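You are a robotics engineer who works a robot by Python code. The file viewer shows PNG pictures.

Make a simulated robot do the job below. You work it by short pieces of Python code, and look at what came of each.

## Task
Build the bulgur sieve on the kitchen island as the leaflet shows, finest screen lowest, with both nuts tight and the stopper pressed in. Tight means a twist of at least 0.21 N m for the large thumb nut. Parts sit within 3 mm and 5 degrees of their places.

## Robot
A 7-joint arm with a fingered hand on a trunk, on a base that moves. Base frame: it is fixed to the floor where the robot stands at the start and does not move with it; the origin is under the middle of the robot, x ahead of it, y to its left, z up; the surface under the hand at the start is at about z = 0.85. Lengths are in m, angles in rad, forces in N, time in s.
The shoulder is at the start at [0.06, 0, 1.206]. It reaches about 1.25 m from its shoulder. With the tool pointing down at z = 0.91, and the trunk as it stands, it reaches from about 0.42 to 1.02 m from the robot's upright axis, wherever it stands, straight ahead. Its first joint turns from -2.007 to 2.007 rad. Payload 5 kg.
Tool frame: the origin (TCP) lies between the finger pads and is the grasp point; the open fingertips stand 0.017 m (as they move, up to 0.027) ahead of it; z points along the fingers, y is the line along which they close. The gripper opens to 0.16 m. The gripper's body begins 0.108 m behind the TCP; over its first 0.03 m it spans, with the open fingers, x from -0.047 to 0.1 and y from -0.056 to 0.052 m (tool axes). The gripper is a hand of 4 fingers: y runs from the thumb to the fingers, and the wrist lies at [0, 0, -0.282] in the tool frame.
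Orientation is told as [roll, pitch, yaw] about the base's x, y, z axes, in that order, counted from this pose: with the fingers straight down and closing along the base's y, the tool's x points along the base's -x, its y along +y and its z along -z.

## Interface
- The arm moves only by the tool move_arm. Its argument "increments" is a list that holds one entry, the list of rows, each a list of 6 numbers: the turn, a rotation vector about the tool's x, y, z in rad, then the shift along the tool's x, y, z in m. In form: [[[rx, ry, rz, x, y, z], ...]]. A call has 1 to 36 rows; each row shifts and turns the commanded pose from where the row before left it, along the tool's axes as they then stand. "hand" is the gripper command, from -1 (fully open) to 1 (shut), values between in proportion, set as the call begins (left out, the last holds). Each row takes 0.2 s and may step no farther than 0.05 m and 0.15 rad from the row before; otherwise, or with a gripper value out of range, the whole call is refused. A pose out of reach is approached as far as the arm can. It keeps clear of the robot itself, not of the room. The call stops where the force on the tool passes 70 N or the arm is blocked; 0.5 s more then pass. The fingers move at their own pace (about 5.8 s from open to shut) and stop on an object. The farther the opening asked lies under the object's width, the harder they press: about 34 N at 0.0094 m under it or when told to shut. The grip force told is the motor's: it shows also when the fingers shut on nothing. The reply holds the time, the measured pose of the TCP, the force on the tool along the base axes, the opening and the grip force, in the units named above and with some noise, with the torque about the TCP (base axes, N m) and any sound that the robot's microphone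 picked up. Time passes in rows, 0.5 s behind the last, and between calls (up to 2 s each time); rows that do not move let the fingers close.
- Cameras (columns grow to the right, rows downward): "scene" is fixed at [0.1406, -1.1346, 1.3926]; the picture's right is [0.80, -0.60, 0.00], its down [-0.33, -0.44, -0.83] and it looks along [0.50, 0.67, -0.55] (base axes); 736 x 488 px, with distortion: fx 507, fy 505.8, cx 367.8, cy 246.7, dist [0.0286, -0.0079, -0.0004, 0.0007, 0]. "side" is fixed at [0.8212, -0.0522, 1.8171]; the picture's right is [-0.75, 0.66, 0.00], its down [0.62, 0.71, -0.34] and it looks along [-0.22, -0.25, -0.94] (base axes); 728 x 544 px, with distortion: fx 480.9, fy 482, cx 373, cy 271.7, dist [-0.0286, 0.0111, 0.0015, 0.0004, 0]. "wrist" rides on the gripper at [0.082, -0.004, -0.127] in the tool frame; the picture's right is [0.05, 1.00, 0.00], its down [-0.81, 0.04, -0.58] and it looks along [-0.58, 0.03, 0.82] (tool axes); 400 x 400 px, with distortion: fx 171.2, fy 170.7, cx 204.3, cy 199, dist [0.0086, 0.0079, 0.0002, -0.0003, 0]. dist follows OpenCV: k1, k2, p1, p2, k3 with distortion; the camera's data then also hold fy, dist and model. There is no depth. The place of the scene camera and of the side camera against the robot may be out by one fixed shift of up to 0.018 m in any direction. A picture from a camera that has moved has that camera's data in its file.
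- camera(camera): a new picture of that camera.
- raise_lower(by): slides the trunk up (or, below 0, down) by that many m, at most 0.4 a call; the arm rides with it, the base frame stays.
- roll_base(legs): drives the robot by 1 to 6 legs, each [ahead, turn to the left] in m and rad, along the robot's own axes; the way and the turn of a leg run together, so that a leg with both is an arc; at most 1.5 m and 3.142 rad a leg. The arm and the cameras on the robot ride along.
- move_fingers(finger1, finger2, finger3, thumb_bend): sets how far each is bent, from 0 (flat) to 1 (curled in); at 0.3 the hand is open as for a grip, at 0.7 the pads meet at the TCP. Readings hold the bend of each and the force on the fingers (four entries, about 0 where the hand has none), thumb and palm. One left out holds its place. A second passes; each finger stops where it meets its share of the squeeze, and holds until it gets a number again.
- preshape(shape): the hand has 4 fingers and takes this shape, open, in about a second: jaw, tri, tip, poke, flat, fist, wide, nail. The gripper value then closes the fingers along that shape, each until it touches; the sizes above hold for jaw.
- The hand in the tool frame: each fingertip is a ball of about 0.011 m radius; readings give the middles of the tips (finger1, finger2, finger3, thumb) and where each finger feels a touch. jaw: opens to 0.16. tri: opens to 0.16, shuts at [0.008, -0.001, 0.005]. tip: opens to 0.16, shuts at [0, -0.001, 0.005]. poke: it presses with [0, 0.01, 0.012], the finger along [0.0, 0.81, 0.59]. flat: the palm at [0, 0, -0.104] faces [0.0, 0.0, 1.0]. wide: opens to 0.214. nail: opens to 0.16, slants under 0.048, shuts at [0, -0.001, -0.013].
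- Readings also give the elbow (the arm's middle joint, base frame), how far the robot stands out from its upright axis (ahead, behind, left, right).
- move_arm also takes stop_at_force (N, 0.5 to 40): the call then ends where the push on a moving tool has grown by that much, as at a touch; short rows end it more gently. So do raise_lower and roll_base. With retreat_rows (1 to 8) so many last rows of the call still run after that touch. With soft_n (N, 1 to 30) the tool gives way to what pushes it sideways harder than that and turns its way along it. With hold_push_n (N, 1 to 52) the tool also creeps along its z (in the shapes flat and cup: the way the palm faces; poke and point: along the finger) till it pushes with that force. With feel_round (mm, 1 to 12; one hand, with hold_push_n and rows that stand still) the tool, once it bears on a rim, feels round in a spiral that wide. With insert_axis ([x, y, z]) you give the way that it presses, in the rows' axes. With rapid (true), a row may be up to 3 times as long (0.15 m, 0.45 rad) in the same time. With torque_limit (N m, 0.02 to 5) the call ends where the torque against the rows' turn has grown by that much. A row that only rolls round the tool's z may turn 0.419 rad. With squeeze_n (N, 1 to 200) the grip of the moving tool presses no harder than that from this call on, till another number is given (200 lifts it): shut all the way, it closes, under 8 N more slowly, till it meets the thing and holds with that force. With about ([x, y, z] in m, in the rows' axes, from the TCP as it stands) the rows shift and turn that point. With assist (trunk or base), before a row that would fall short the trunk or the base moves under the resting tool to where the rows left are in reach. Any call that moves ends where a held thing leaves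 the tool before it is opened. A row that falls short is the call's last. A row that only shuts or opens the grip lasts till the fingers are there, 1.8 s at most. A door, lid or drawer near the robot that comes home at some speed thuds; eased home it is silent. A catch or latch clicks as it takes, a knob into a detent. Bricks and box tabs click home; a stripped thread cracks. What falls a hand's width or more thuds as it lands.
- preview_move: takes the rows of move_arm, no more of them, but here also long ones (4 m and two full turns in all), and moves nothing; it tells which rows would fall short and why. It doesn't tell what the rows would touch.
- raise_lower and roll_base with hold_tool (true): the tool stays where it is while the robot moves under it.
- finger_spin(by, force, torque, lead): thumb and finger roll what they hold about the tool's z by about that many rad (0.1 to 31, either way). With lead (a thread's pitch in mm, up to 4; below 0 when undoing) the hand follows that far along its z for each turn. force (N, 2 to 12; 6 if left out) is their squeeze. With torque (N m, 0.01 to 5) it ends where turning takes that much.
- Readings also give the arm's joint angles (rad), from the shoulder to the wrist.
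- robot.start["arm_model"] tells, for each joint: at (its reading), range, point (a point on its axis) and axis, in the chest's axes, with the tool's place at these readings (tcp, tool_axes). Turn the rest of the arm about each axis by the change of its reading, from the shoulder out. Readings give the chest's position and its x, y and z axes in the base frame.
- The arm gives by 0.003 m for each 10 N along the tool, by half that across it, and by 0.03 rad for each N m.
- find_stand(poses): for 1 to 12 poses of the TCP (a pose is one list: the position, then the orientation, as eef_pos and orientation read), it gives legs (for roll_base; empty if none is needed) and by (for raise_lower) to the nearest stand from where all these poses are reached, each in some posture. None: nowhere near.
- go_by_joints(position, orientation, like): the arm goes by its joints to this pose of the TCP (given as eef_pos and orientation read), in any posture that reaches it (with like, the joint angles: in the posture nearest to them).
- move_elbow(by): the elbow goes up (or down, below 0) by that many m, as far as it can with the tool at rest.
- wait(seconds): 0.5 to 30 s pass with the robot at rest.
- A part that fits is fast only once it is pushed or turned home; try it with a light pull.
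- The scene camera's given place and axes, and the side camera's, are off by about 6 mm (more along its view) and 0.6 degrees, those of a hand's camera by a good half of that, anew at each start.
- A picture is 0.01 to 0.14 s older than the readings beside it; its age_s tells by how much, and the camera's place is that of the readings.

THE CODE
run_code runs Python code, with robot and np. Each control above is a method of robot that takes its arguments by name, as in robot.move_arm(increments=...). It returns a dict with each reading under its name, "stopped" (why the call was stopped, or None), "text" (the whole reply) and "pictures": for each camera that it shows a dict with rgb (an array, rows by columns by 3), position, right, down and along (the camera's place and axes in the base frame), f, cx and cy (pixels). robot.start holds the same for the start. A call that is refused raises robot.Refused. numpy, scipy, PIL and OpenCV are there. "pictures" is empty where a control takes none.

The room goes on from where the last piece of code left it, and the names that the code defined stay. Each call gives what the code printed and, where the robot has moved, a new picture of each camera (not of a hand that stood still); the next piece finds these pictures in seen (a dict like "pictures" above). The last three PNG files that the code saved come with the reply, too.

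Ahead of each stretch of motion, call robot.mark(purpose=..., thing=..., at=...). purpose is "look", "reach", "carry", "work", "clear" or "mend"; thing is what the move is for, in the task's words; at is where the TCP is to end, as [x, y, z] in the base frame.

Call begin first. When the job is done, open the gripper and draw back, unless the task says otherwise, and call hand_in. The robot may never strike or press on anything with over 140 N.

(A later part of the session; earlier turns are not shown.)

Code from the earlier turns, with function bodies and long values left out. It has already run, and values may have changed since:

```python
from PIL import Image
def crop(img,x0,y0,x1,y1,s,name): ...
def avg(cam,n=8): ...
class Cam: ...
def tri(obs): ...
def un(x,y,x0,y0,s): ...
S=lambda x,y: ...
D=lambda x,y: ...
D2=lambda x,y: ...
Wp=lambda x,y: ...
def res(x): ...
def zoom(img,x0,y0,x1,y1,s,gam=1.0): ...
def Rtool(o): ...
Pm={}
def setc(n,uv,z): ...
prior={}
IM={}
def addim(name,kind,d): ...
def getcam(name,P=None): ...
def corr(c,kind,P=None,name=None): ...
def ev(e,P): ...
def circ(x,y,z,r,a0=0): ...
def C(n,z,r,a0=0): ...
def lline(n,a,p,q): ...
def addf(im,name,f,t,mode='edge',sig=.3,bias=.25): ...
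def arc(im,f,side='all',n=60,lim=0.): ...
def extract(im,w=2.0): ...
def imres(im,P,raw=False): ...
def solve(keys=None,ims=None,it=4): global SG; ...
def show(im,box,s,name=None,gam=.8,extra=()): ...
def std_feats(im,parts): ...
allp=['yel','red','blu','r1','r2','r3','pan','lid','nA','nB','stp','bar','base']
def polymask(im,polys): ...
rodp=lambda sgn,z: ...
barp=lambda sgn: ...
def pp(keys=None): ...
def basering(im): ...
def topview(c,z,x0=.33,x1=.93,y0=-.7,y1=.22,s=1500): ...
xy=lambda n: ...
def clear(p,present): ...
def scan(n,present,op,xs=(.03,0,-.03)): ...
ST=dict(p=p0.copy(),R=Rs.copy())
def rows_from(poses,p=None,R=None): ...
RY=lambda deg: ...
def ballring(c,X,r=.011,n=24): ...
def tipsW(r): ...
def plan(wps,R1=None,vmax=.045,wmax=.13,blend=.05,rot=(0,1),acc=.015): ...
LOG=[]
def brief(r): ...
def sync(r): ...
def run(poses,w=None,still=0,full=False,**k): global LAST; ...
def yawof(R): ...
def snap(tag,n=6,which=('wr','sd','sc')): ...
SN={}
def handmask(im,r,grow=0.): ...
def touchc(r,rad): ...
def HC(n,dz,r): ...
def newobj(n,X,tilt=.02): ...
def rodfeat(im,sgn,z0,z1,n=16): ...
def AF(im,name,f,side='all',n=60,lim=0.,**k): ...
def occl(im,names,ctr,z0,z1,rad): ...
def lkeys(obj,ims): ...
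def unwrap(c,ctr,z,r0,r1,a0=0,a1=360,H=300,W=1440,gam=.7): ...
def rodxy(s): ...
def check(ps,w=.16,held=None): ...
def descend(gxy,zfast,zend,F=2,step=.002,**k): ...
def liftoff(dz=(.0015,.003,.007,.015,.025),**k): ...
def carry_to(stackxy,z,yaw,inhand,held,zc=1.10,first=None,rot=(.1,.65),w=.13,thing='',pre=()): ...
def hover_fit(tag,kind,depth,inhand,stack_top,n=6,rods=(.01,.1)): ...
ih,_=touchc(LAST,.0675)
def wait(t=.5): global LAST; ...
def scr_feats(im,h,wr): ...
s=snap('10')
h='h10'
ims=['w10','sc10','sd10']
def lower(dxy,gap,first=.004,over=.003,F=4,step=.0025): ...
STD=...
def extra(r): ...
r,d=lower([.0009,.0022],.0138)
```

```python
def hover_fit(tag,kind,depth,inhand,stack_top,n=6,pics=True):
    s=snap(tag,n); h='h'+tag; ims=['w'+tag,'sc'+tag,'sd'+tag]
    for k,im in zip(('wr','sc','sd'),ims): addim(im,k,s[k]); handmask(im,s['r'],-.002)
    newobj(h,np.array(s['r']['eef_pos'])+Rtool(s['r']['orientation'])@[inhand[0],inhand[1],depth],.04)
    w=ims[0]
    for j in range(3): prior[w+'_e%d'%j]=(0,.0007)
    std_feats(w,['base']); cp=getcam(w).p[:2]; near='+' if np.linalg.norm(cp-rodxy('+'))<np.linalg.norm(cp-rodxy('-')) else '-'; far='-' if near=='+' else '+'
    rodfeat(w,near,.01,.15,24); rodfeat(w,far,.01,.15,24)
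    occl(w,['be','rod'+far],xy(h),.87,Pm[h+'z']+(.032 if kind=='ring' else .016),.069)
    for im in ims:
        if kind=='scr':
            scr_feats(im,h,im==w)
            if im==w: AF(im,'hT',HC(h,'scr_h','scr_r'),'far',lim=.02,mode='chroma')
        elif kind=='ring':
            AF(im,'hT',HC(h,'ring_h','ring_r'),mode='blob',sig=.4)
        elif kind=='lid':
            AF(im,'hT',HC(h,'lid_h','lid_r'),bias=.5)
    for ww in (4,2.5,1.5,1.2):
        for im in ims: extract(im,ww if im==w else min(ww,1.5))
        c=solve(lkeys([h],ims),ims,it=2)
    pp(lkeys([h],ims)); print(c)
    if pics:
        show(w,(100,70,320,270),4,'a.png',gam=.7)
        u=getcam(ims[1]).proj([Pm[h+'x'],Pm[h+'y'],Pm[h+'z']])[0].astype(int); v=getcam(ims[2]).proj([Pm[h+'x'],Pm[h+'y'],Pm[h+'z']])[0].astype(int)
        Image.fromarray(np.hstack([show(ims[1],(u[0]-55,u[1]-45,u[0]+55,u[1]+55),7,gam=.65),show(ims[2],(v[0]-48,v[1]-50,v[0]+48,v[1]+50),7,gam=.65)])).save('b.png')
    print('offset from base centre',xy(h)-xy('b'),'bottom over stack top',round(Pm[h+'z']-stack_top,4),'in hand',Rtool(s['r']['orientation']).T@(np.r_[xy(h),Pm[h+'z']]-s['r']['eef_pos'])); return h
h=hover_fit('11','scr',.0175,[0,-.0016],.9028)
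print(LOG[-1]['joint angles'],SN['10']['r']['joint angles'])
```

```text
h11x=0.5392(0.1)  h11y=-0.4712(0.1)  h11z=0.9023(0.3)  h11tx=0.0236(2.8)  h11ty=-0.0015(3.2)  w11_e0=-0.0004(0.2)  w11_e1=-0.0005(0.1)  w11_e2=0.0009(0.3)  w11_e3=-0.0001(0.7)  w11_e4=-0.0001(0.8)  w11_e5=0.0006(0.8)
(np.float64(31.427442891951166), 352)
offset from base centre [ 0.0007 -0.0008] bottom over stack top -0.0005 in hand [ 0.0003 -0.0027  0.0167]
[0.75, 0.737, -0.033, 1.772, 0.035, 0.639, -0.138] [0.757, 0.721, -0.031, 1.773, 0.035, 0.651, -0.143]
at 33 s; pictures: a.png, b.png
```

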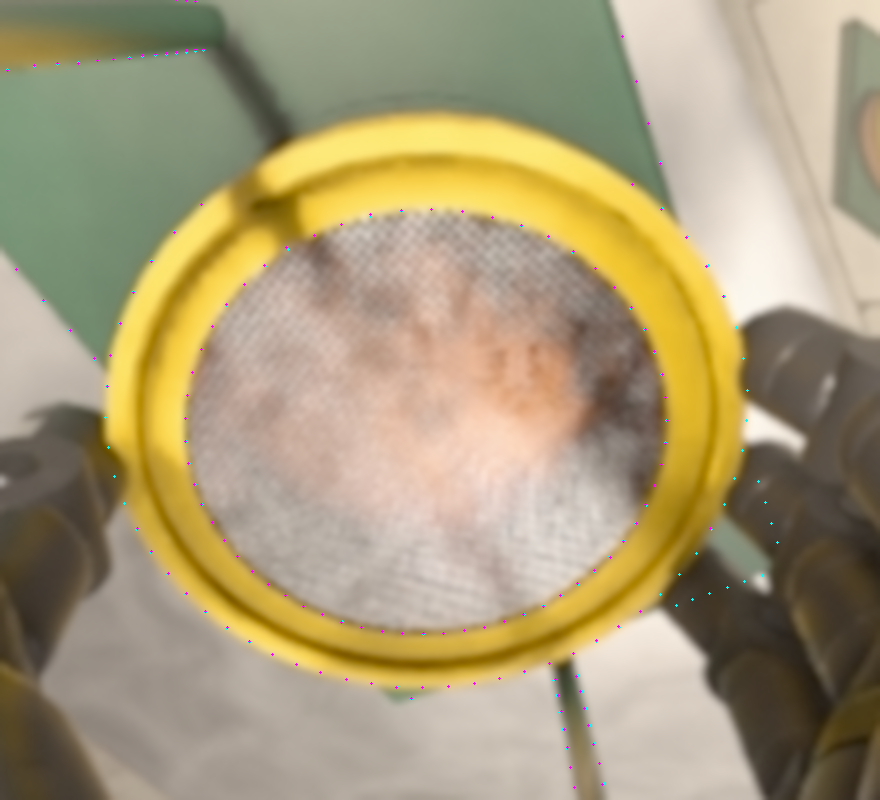

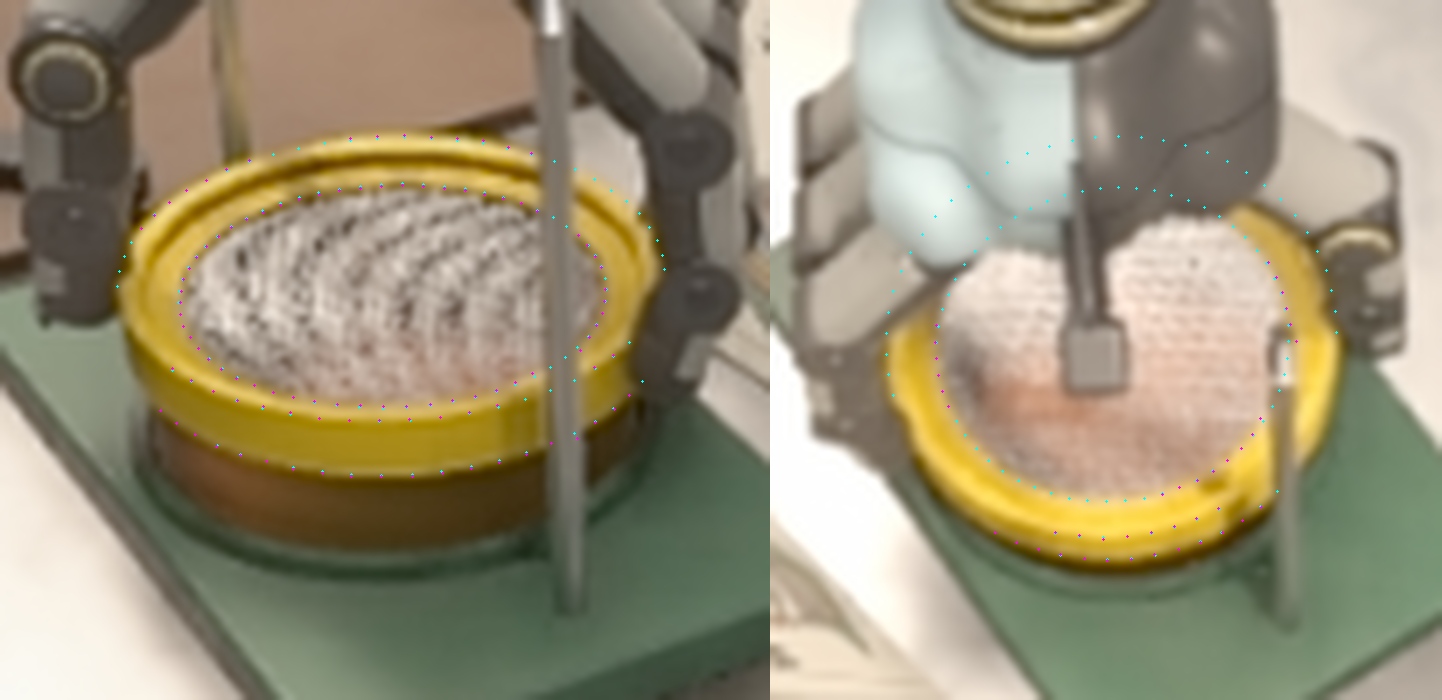

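```python
robot.mark(purpose='carry',thing='finest (yellow) screen',at=[.5392,-.4724,.914])
r,d=lower([-.002,.0007],.005,first=0.0,over=.003,F=5,step=.0015)
h=hover_fit('12','scr',.0167,[0,-.002],.9028)
```

```text
t 34.8 stop stopped in row 7: the force on the tool changed by as much as was asked; the commanded pose now lies on the row's line, as far along as the tool got pos [0.5391, -0.4715, 0.9163] rpy° [   0.29    0.   -128.23] F [0.3, 0.4, 0.9] M [-0.05, -0.05, -0.04] w 0.1209 gf 12.0
moved [-0.0021  0.0016 -0.0027] wanted [-0.002   0.0007 -0.005 ]
    finger forces: [4.6, 4.3, 3.6, 0.1, 13.0, 0.0]
    touch: [[0.0271, 0.06, 0.006], [-0.0008, 0.0661, 0.0065], [-0.0255, 0.0595, 0.0056], [0.0012, -0.0699, 0.0014]]
    stopped in row 7: the force on the tool changed by as much as was asked; the commanded pose now lies on the row's line, as far along as the tool got
h12x=0.5382(0.1)  h12y=-0.4709(0.1)  h12z=0.8995(0.3)  h12tx=0.0024(3.0)  h12ty=-0.0045(3.2)  w12_e0=-0.0013(0.1)  w12_e1=0.0003(0.1)  w12_e2=0.0010(0.3)  w12_e3=-0.0004(0.8)  w12_e4=0.0007(0.8)  w12_e5=-0.0004(0.7)
(np.float64(34.90668506991545), 347)
offset from base centre [-0.0003 -0.0004] bottom over stack top -0.0033 in hand [-0.     -0.0011  0.0168]
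at 35 s; pictures: scene, wrist, side, a.png, b.png
```

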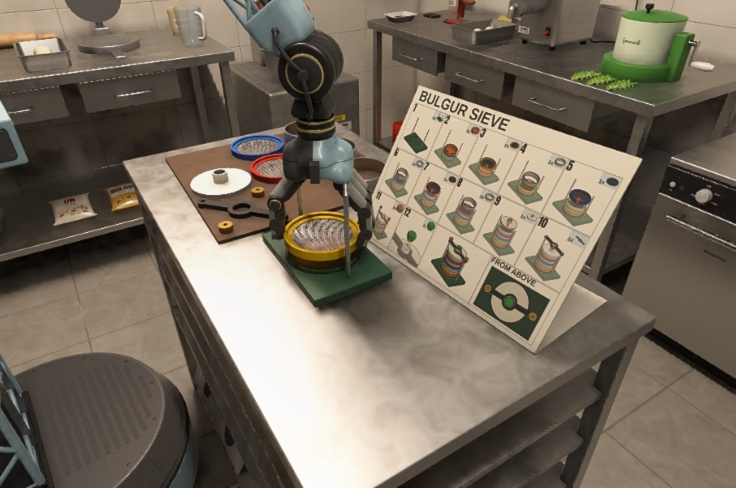

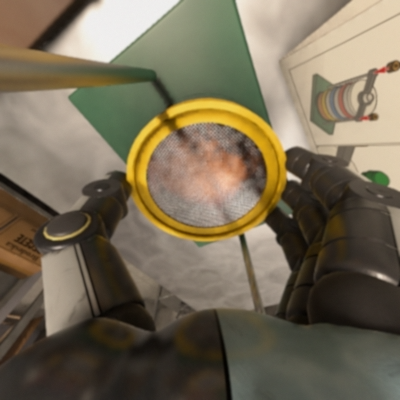

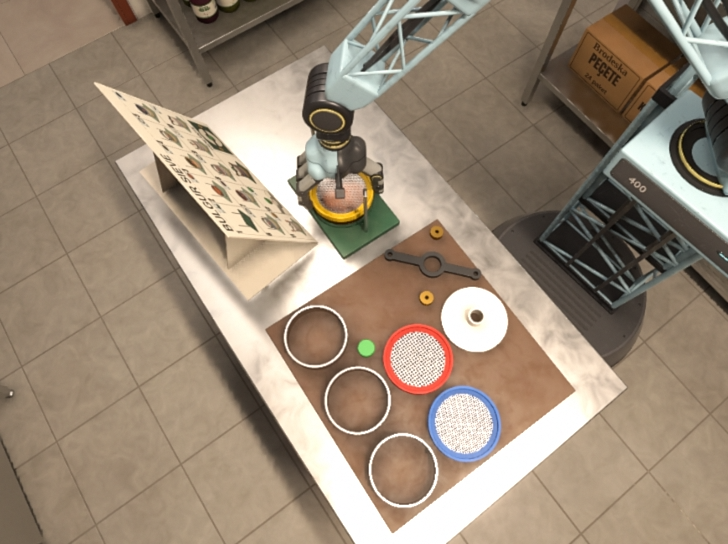

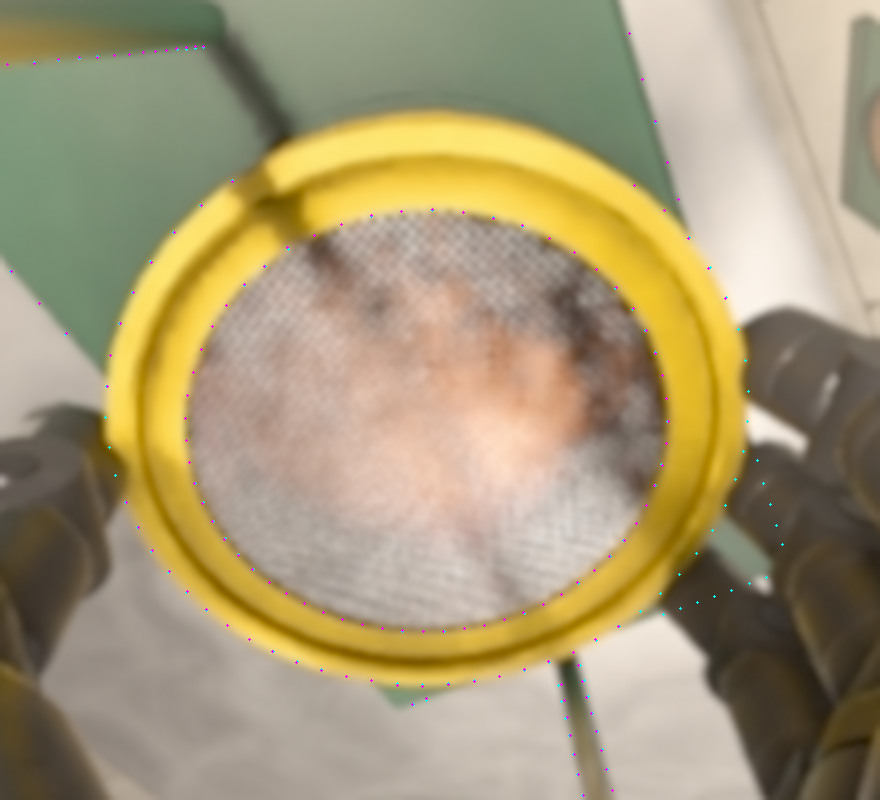

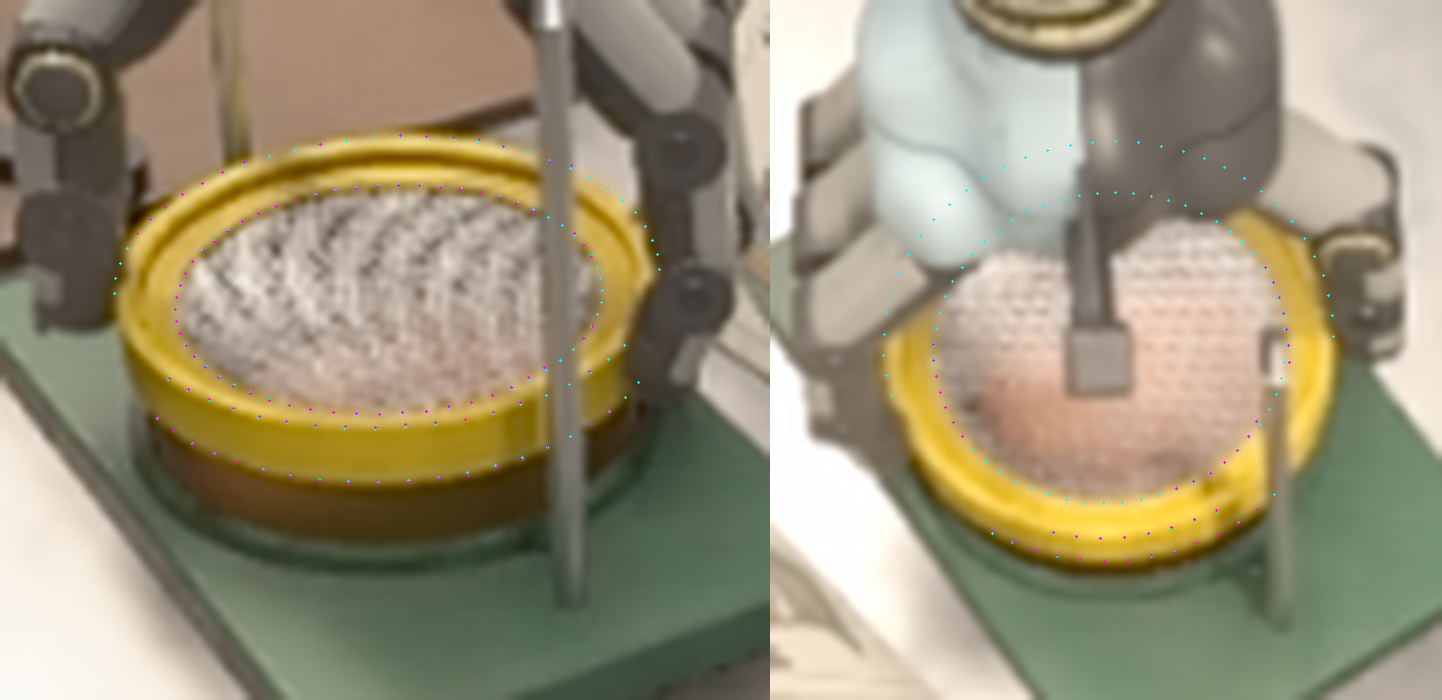

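```python
pres=[p for p in allp if p not in('pan','yel')]
pr_=list(pres)
for n in ['r3','blu','r2','red','r1']:
    scan(n,pr_,.149); pr_.remove(n)
```

```text
r3 -140:5 -135:11 -130:4 -65:2 -60:9 -55:17 -50:24 -45:22 -40:14 -35:8 20:6 25:12 30:4
blu -135:6 -130:14 -125:21 -120:29 -115:37 -110:45 -105:48 -100:53 -95:59 -90:65 -85:61 -80:55 -75:50 -70:45 -65:42 -60:38 -55:30 -50:23 -45:15 -40:8 25:7 30:14 35:21 40:29 45:36 50:44 55:51 60:55 65:60 70:66 75:60 80:54 85:48 90:43 95:39 100:36 105:31 110:23 115:15 120:8
r2 -140:6 -135:11 -130:4 20:6 25:11 30:4
red -180:6 -65:2 -60:10 -55:14 -50:14 -45:15 -40:19 -35:24 -30:30 -25:36 -20:43 -15:51 -10:51 -5:44 0:36 5:29 10:21 15:13 20:6 135:2 140:10 145:11 150:11 155:13 160:17 165:22 170:22 175:14
r1 -180:32 -175:25 -170:17 -165:9 -125:6 -120:14 -115:21 -110:29 -105:36 -100:44 -95:51 -90:59 -85:66 -80:73 -75:80 -70:83 -65:81 -60:79 -55:79 -50:78 -45:71 -40:64 -35:57 -30:49 -25:41 -20:34 -15:26 -10:18 -5:10 0:2 75:7 80:14 85:22 90:30 95:38 100:46 105:53 110:61 115:68 120:75 125:81 130:80 135:78 140:76 145:76 150:76 155:69 160:62 165:55 170:47 175:40
at 35 s; pictures: none, as the robot has not moved
```

```python
def reach_to(n,yaw,z,w,thing,zc=1.10,mid=None,rot=(.25,.8),rel=1,off=(0,.001),acc=.01,wchk=None,**k):
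    R1=RY(yaw); g=np.r_[xy(n),z]+R1@[off[0],off[1],0]; p=ST['p'].copy()
    wps=[(p[0],p[1],zc)]+(list(mid) if mid else [])+[(g[0],g[1],1.0 if mid else zc),g]
    ps=[(p,ST['R'])]*rel+plan(wps,R1,blend=[.04]+[.08]*(len(wps)-3)+[.05],rot=rot,acc=acc)
    if check(ps,wchk or w)<.010: print('not run'); return None
    robot.mark(purpose='reach',thing=thing,at=[float(v) for v in g])
    r=run(ps,w=w,**k); extra(r); print('err',np.array(r['eef_pos'])-g); return r
r=reach_to('r3',-135,.8865,.149,'steel spacer ring',mid=[(.66,-.25,1.10)])
s13=snap('13')
def look_pick(tag,parts):
    im='w'+tag; addim(im,'wr',SN[tag]['wr']); handmask(im,SN[tag]['r']); std_feats(im,parts)
    for j in range(3): prior[im+'_e%d'%j]=(0,.001)
    for w in(3,1.5): extract(im,w); solve(lkeys([],[im]),[im],it=2)
    pp(lkeys([],[im])); show(im,(0,0,400,300),3,'a.png')
look_pick('13',['r3','blu','red','r2'])
def stack_fit(tag,kind,z):
    s=SN[tag]; h='k'+tag; ims=['sc'+tag+'k','sd'+tag+'k']; newobj(h,np.r_[xy('b'),z],.05)
    for k,im in zip(('sc','sd'),ims):
        addim(im,k,s[k]); handmask(im,s['r'])
        if kind=='scr': scr_feats(im,h,False)
        elif kind=='ring': AF(im,'hT',HC(h,'ring_h','ring_r'),mode='blob',sig=.4)
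        else: AF(im,'hT',HC(h,'lid_h','lid_r'),bias=.5)
    for ww in(2,1.5,1.2):
        for im in ims: extract(im,ww)
        c=solve(lkeys([h],ims),ims,it=2)
    pp(lkeys([h],ims)); print(c,'stack part offset',xy(h)-xy('b'))
    X=[Pm[h+'x'],Pm[h+'y'],Pm[h+'z']]; u=getcam(ims[0]).proj(X)[0].astype(int); v=getcam(ims[1]).proj(X)[0].astype(int)
    Image.fromarray(np.hstack([show(ims[0],(u[0]-55,u[1]-45,u[0]+55,u[1]+55),7,gam=.65),show(ims[1],(v[0]-48,v[1]-50,v[0]+48,v[1]+50),7,gam=.65)])).save('b.png'); return h
k13=stack_fit('13','scr',.8995)
```

```text
rows 24 clear rods (np.float64(0.018), 0) leaflet (np.float64(0.033), 0)
t 41.2 stop None pos [0.8142, 0.0231, 0.8883] rpy° [  -0.11    0.17 -135.05] F [-0.2, -0.7, -0.3] M [0.01, -0.03, -0.03] w 0.1493 gf 0.0
    finger forces: [0.0, 0.0, 0.0, 0.1, 0.0, 0.1]
err [0.0019 0.0004 0.0018]
w13_e0=0.0007(0.2)  w13_e1=-0.0002(0.2)  w13_e2=0.0004(0.3)  w13_e3=0.0000(0.9)  w13_e4=-0.0003(0.9)  w13_e5=0.0011(0.7)
k13x=0.5382(0.2)  k13y=-0.4710(0.3)  k13z=0.8994(0.3)  k13tx=-0.0008(3.6)  k13ty=-0.0003(4.1)
(np.float64(14.00504266767269), 243) stack part offset [-0.0003 -0.0006]
at 41 s; pictures: scene, wrist, side, a.png, b.png
```

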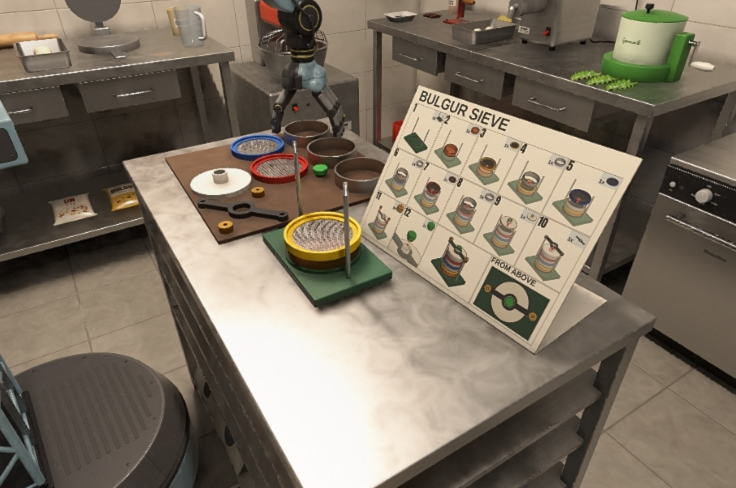

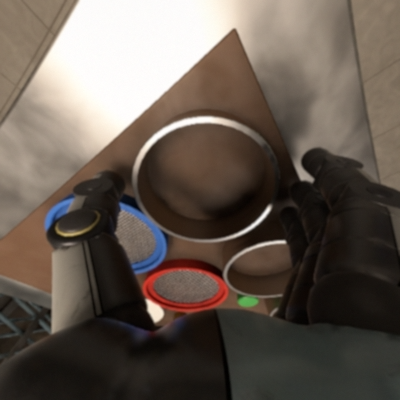

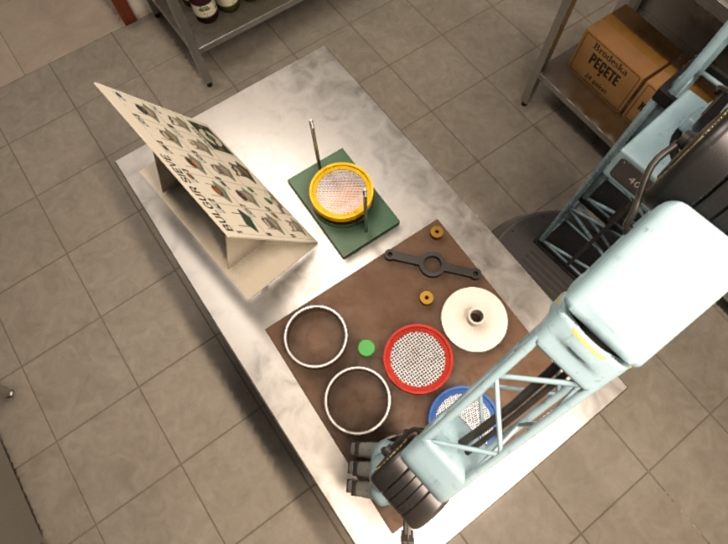

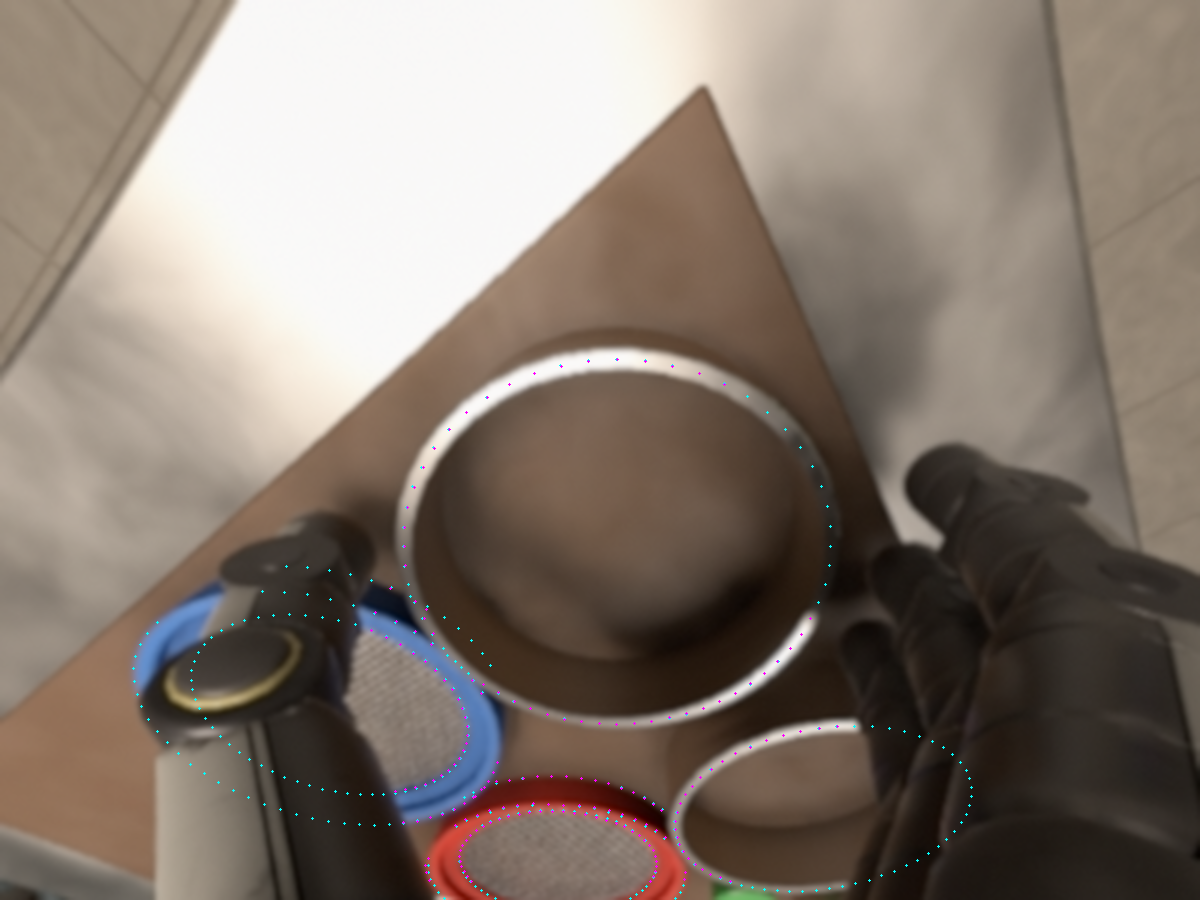

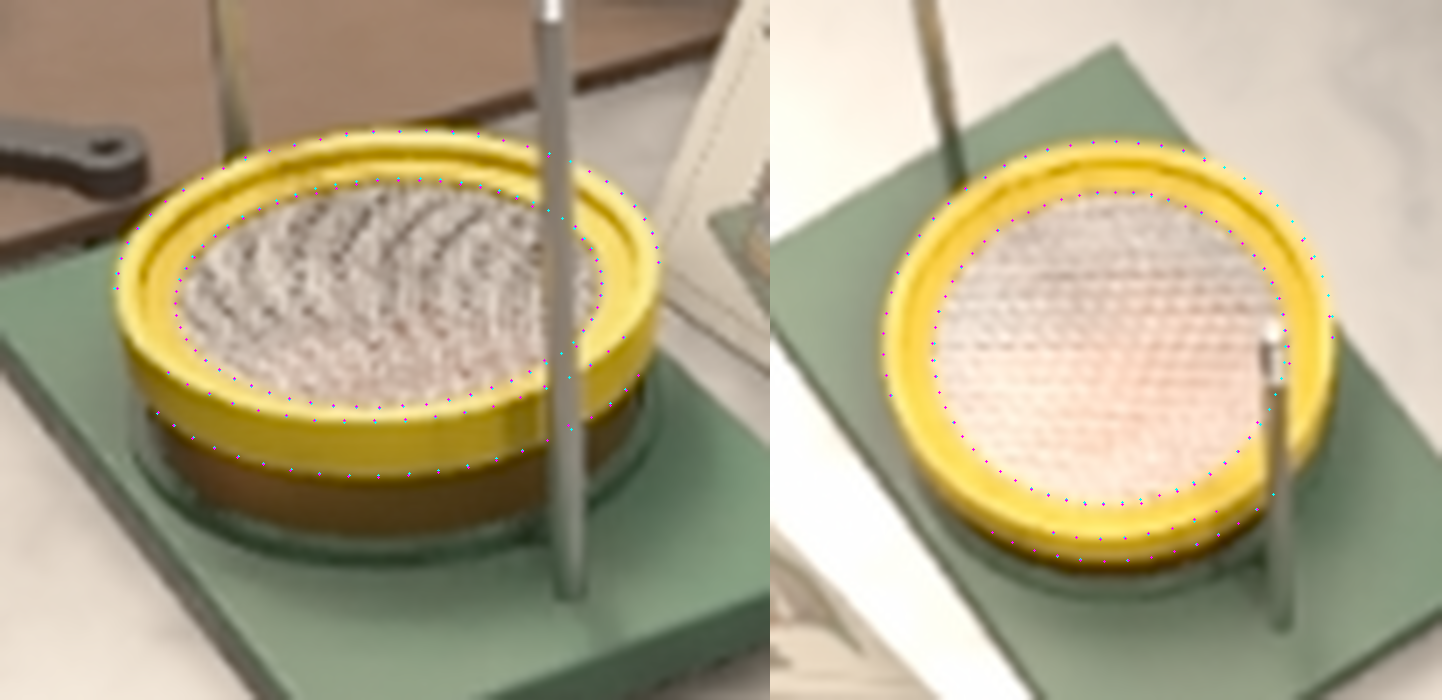

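```python
ST['p'][2]+=.0018
def grip(sq=12,shift=None,n=5):
    r=run([(ST['p']+shift,ST['R'])] if shift is not None else [],w=0,still=n if shift is not None else 1,squeeze_n=sq); extra(r)
    if r['finger forces'][4]<.7*sq: r=run([],w=0,still=1); extra(r)
    return r['finger forces'][4]>.7*sq
if grip(12,np.array([-.001,0,-.002])):
    ih,_=touchc(LAST,.0612); dep=LAST['eef_pos'][2]-.8598; print(ih,_,dep)
    p=ST['p']
    r=carry_to(xy(k13),.915+.007+dep,-128,[0,-.0012],(.062,.03),zc=1.11,first=[(p[0],p[1],.99),(.65,-.27,1.11)],thing='steel spacer ring',pre=(.003,))
    if r: h=hover_fit('14','ring',dep,[0,-.0012],.915); print('cmd',ST['p'],'to stack',xy(h)-xy(k13))
```

```text
t 42.9 stop None pos [0.8132, 0.0225, 0.8866] rpy° [  -0.11    0.23 -135.05] F [0.1, 0.4, 0.5] M [-0.02, 0.03, 0.0] w 0.114 gf 0.1
    mean force: [-0.01, 0.12, -0.02]
    finger forces: [0.9, 0.1, 0.0, 0.1, 0.6, 0.0]
    touch: [[0.0262, 0.0521, 0.0056], -, -, [-0.0015, -0.0651, -0.0025]]
t 43.6 stop None pos [0.813, 0.0228, 0.8864] rpy° [   0.      0.23 -135.05] F [-0.2, -0.4, -0.2] M [-0.06, -0.06, 0.0] w 0.1086 gf 11.6
    mean force: [0.2, -0.09, 0.15]
    finger forces: [3.1, 2.9, 2.8, 0.0, 9.1, 0.0]
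    touch: [[0.026, 0.053, 0.0062], [0.0011, 0.0587, 0.0062], [-0.0275, 0.0527, 0.0054], [-0.0006, -0.064, 0.0003]]
[-0.0005 -0.0024] [ 0.0002 -0.      0.0002  0.0004] 0.026599999999999957
rows 22 clear rods (np.float64(0.02), 17) leaflet (np.float64(0.055), 21)
clock: 48.5
eef_pos: [0.5424, -0.4716, 0.9472]
orientation: [0.0, -0.003, -2.237]
force: [0.2, 0.6, -1.3]
moment: [-0.04, -0.03, -0.02]
grip_width: 0.1071
grasp_force: 12.2
shape: jaw
bend: [0.45, 0.41, 0.45, 0.41]
finger forces: [4.6, 3.9, 4.4, 0.0, 13.3, 0.0]
fingertips: [[0.0298, 0.0599, 0.0064], [0.0004, 0.068, 0.0058], [-0.0306, 0.0602, 0.0061], [0.0, -0.0747, 0.0044]]
touch: [[0.0257, 0.0532, 0.006], [0.0014, 0.059, 0.0064], [-0.027, 0.0525, 0.0059], [-0.0006, -0.0649, -0.0007]]
joint angles: [0.742, 0.696, -0.044, 1.77, 0.044, 0.674, -0.145]
elbow: [0.3173, -0.2406, 1.5594]
joints allow a turn about the tool's z of: [4.014, -3.665]
trunk travel left (down, up): [-0.562, 0.428]
robot x, y, heading: [0.0006, -0.0003, 0.002]
stands out: [0.64, 0.31, 0.35, 0.562]
chest position: [0.0008, 0.0005, 1.2068]
chest axes: [[1.0, -0.0001, 0.0], [0.0001, 1.0, 0.0002], [0.0, -0.0002, 1.0]]
h14x=0.5391(0.5)  h14y=-0.4726(0.6)  h14z=0.9216(0.4)  h14tx=-0.0103(9.6)  h14ty=0.0161(11.9)  w14_e0=0.0007(0.2)  w14_e1=-0.0014(0.2)  w14_e2=-0.0007(0.4)  w14_e3=-0.0009(0.8)  w14_e4=-0.0006(0.8)  w14_e5=0.0003(0.8)
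(np.float64(19.686765137987518), 140)
offset from base centre [ 0.0006 -0.0021] bottom over stack top 0.0066 in hand [-0.0027 -0.002   0.0256]
cmd [ 0.5392 -0.4717  0.9486] to stack [ 0.0008 -0.0016]
at 48 s; pictures: scene, wrist, side, a.png, b.png
```

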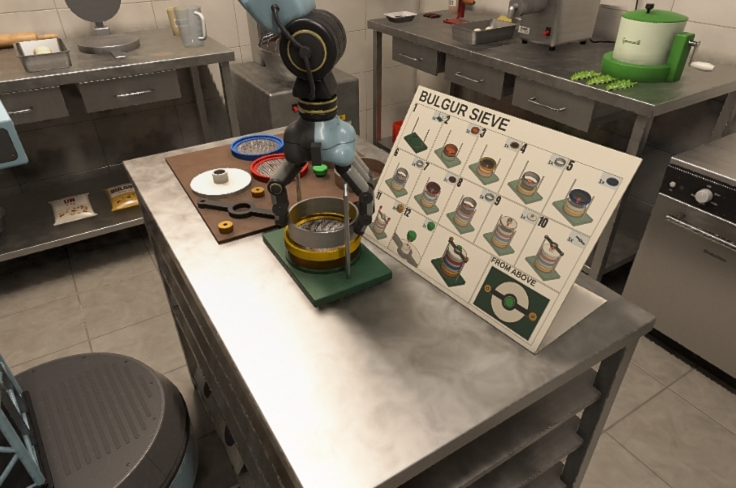

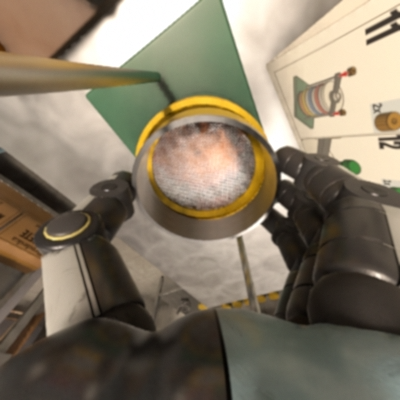

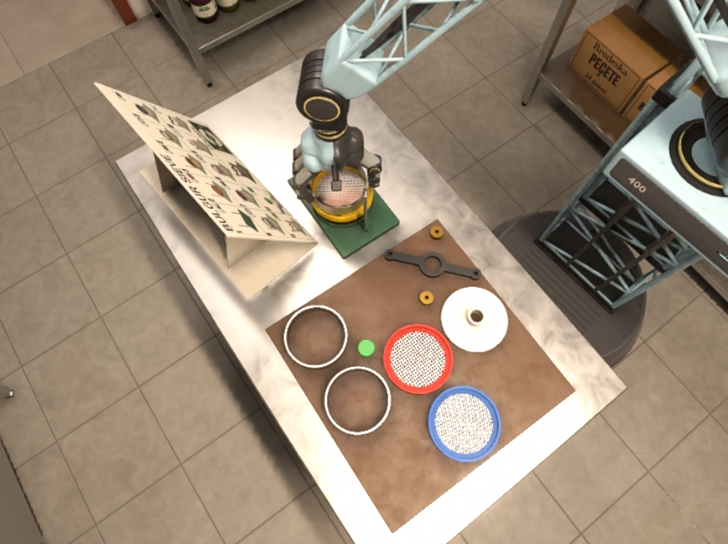

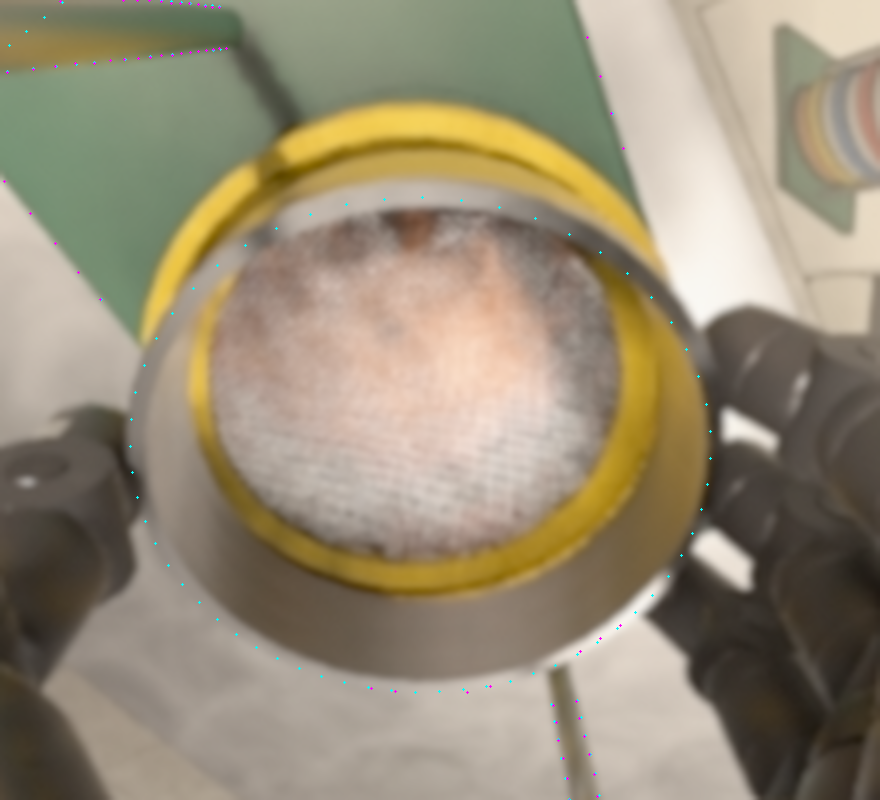

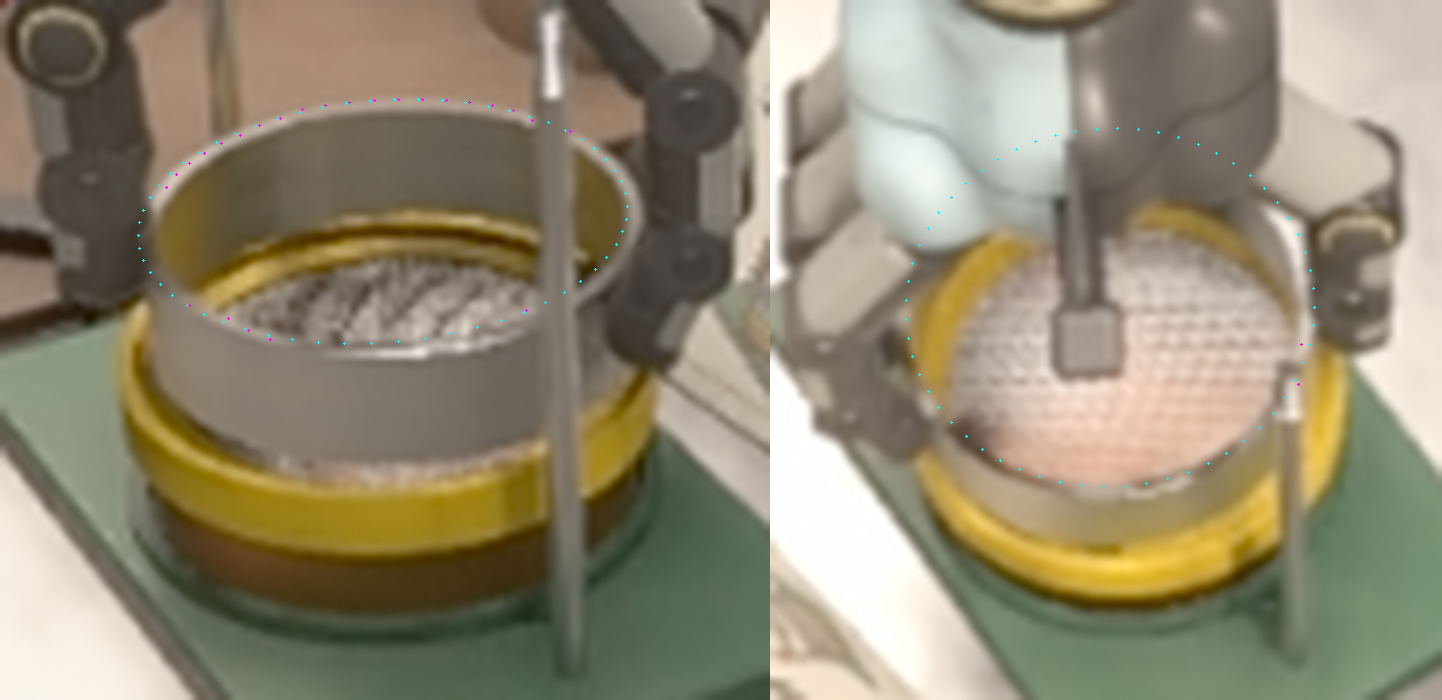

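```python
for im in('w14','sc14','sd14'): IM[im]['feats']=[]
wait(1.0); print(LAST['chest position'])
Pm['ring_ri']=.058; Pm['ring_ro']=.0617
def ring_feats(im,h,wr):
    AF(im,'hIf',HC(h,'ring_h','ring_ri'),'far',lim=-.1,sig=.4,bias=.4)
    AF(im,'hIb',HC(h,0,'ring_ri'),'far',lim=-.15,sig=.35,bias=.4)
    if wr:
        AF(im,'hOn',HC(h,'ring_h','ring_ro'),'near',lim=-.25,sig=.4,bias=.4); AF(im,'hIn',HC(h,'ring_h','ring_ri'),'near',lim=0,sig=.4,bias=.4)
    AF(im,'hOb',HC(h,0,'ring_ro'),'near',lim=.06 if wr else .2,sig=.4,bias=.4)
def hover_fit(tag,kind,depth,inhand,stack_top,n=6,pics=True,ws=(3,2,1.5,1.2)):
    s=snap(tag,n); h='h'+tag; ims=['w'+tag,'sc'+tag,'sd'+tag]
    for k,im in zip(('wr','sc','sd'),ims): addim(im,k,s[k]); handmask(im,s['r'],-.002)
    newobj(h,np.array(s['r']['eef_pos'])+Rtool(s['r']['orientation'])@[inhand[0],inhand[1],depth],.04)
    w=ims[0]
    for j in range(3): prior[w+'_e%d'%j]=(0,.0007)
    std_feats(w,['base']); cp=getcam(w).p[:2]; near='+' if np.linalg.norm(cp-rodxy('+'))<np.linalg.norm(cp-rodxy('-')) else '-'; far='-' if near=='+' else '+'
    rodfeat(w,near,.01,.15,24); rodfeat(w,far,.01,.15,24)
    occl(w,['be','rod'+far],xy(h),.87,Pm[h+'z']+(.032 if kind=='ring' else .016),.069)
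    for ww in(3,1.5): extract(w,ww); solve(lkeys([],[w]),[w],it=2)
    for j,a in enumerate('xyz'): Pm[h+a]+=Pm[w+'_e%d'%j]
    for im in ims:
        if kind=='scr':
            scr_feats(im,h,im==w)
            if im==w: AF(im,'hT',HC(h,'scr_h','scr_r'),'far',lim=.02,mode='chroma')
        elif kind=='ring': ring_feats(im,h,im==w)
        elif kind=='lid': AF(im,'hT',HC(h,'lid_h','lid_r'),bias=.5)
    for ww in ws:
        for im in ims: extract(im,ww if im==w else min(ww,1.2))
        c=solve(lkeys([h],ims),ims,it=2)
    pp(lkeys([h],ims)); print(c)
    if pics:
        show(w,(100,70,320,270),4,'a.png',gam=.7)
        u=getcam(ims[1]).proj([Pm[h+'x'],Pm[h+'y'],Pm[h+'z']])[0].astype(int); v=getcam(ims[2]).proj([Pm[h+'x'],Pm[h+'y'],Pm[h+'z']])[0].astype(int)
        Image.fromarray(np.hstack([show(ims[1],(u[0]-55,u[1]-45,u[0]+55,u[1]+55),7,gam=.65),show(ims[2],(v[0]-48,v[1]-50,v[0]+48,v[1]+50),7,gam=.65)])).save('b.png')
    print('offset from base centre',xy(h)-xy('b'),'bottom over stack top',round(Pm[h+'z']-stack_top,4),'in hand',Rtool(s['r']['orientation']).T@(np.r_[xy(h),Pm[h+'z']]-s['r']['eef_pos'])); return h
h=hover_fit('15','ring',dep,[0,-.0025],.915); print('cmd',ST['p'],'to stack',xy(h)-xy(k13))
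for im in('w15','sc15','sd15'): print(imres(im,Pm,True))
```

```text
t 49.5 stop None pos [0.5427, -0.4716, 0.9474] rpy° [   0.11   -0.17 -128.17] F [0.2, -1.1, -1.2] M [0.01, 0.01, -0.01] w 0.1071 gf 12.1
mean force [0.01, 0.02, -1.28]
[0.001, 0.0005, 1.2068]
h15x=0.5404(0.2)  h15y=-0.4723(0.2)  h15z=0.9202(0.4)  h15tx=-0.0029(3.4)  h15ty=-0.0009(3.7)  w15_e0=0.0006(0.2)  w15_e1=-0.0014(0.1)  w15_e2=-0.0009(0.4)  w15_e3=-0.0006(0.8)  w15_e4=-0.0004(0.8)  w15_e5=0.0002(0.8)
(np.float64(48.23511764944587), 268)
offset from base centre [ 0.0018 -0.0019] bottom over stack top 0.0052 in hand [-0.0019 -0.0014  0.0272]
cmd [ 0.5392 -0.4717  0.9486] to stack [ 0.0021 -0.0013]
[('be0', 5, -0.0, 0.0), ('be2', 10, -0.08, 0.0), ('be3', 16, 0.1, 0.15), ('rod+1', 21, -0.09, 0.3), ('rod+-1', 24, -0.05, 0.37), ('rod-1', 10, -0.42, 0.14), ('rod--1', 10, 0.38, 0.15), ('hIf', 27, 0.33, 0.15), ('hIb', 23, -0.06, 0.46), ('hOn', 19, 0.29, 0.46), ('hIn', 14, -0.16, 0.27), ('hOb', 8, 0.4, 0.22)]
[('hIf', 22, -0.36, 0.16), ('hIb', 13, -0.25, 0.34), ('hOb', 19, 0.02, 0.07)]
[('hOb', 11, 0.33, 0.59)]
at 49 s; pictures: scene, wrist, side, a.png, b.png
```

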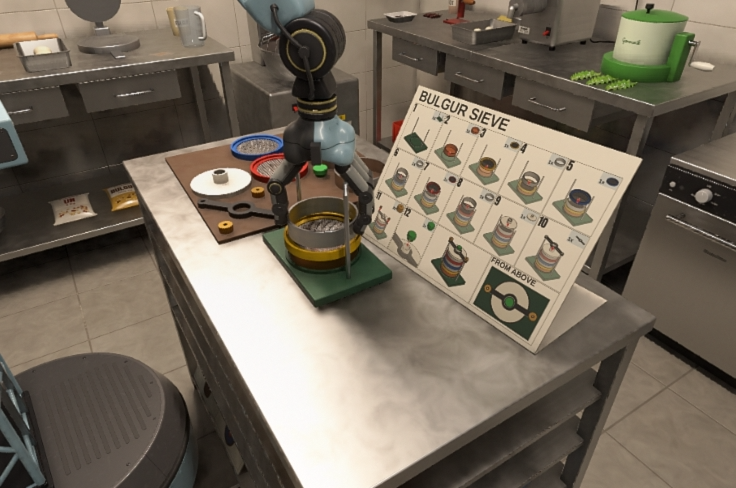

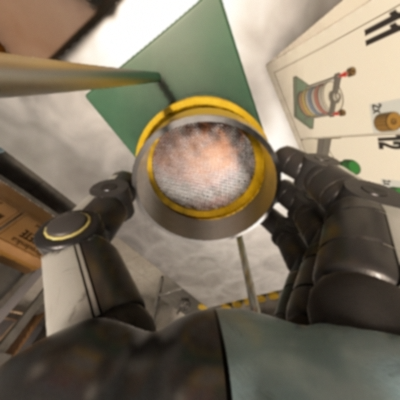

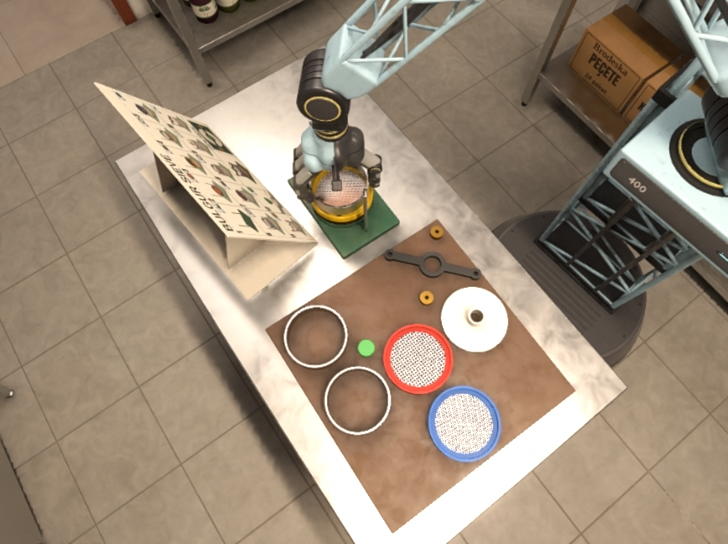

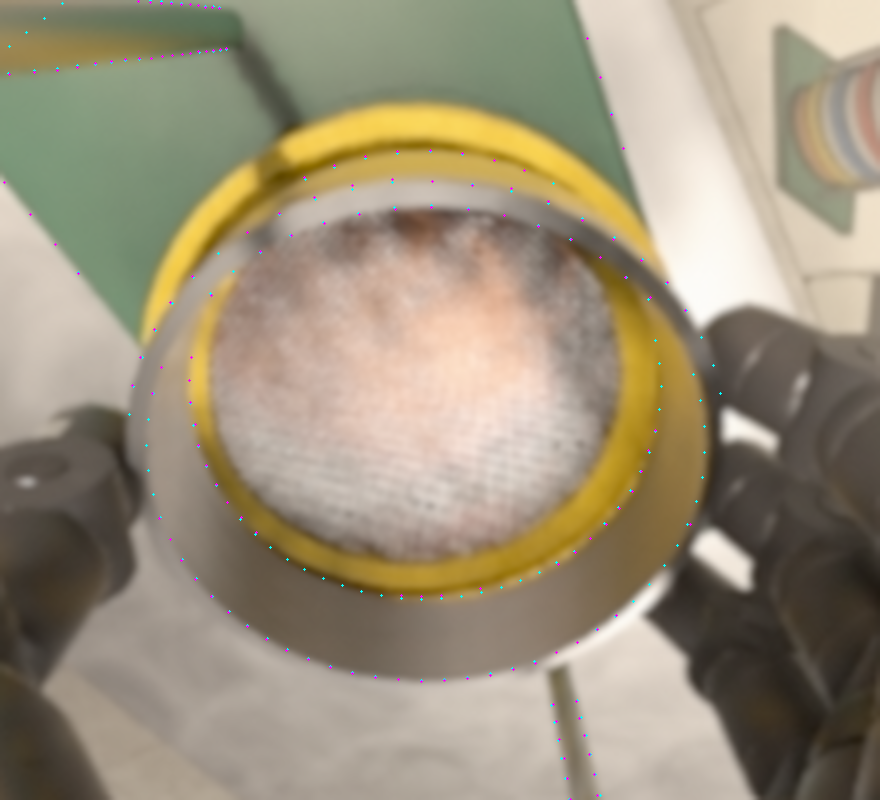

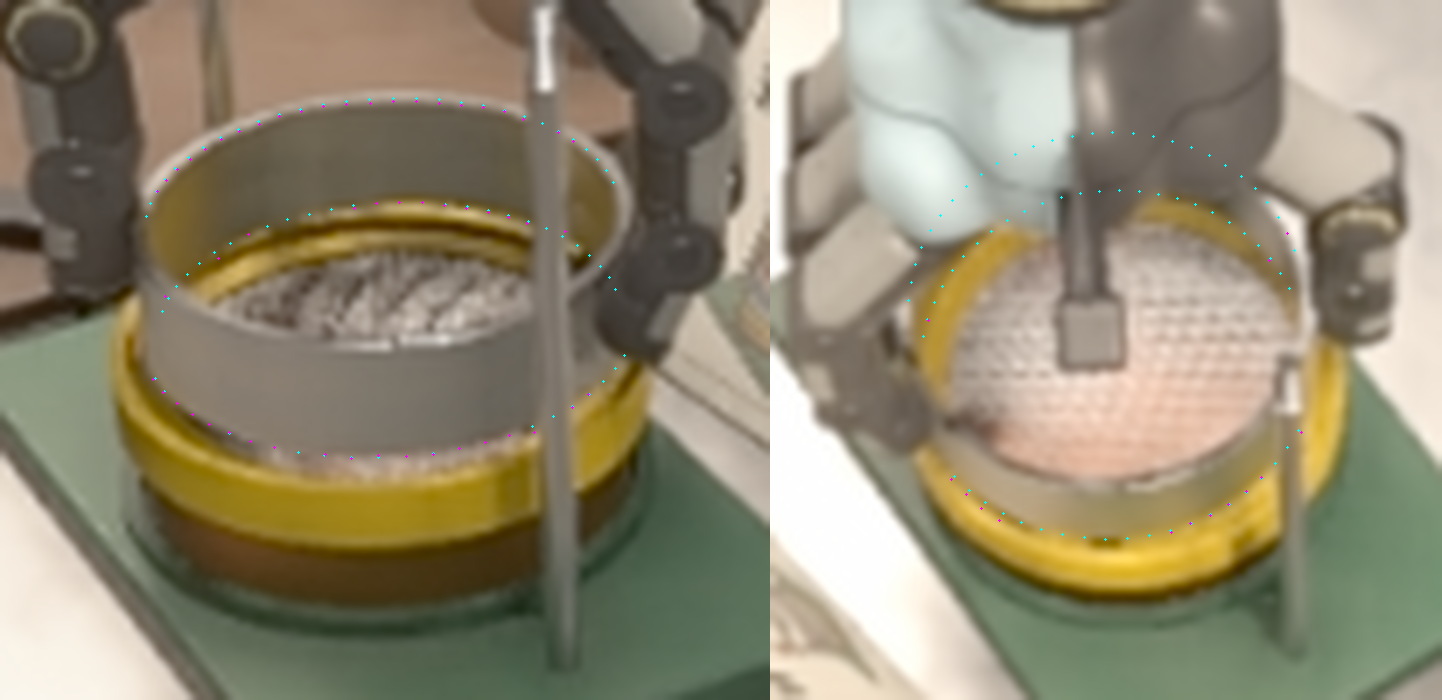

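```python
def nudge(dxy,dz):
    p=ST['p'].copy(); R=ST['R']; d=np.r_[dxy,dz]; e0=np.array(LAST['eef_pos'])
    r=run([(p+d*[.7,.7,.4],R),(p+d,R)]); print('moved',np.array(r['eef_pos'])-e0,'wanted',d); return r
nudge(-(xy(h)-xy(k13)),-.003)
h=hover_fit('16','ring',.027,[-.0005,-.0025],.915); print('to stack',xy(h)-xy(k13))
```

```text
t 50.2 stop None pos [0.5389, -0.4717, 0.944] rpy° [   0.11   -0.17 -128.17] F [0.2, -0.2, -1.4] M [-0.04, 0.03, -0.01] w 0.1071 gf 12.4
moved [-0.0038 -0.0001 -0.0034] wanted [-0.0021  0.0013 -0.003 ]
h16x=0.5366(0.2)  h16y=-0.4708(0.2)  h16z=0.9168(0.4)  h16tx=-0.0010(3.1)  h16ty=0.0029(3.6)  w16_e0=-0.0003(0.2)  w16_e1=-0.0002(0.1)  w16_e2=0.0012(0.4)  w16_e3=-0.0003(0.8)  w16_e4=-0.0004(0.8)  w16_e5=0.0004(0.8)
(np.float64(44.35512695823569), 279)
offset from base centre [-0.0019 -0.0004] bottom over stack top 0.0018 in hand [-0.0006 -0.0024  0.0272]
to stack [-0.0017  0.0002]
at 50 s; pictures: scene, wrist, side, a.png, b.png
```

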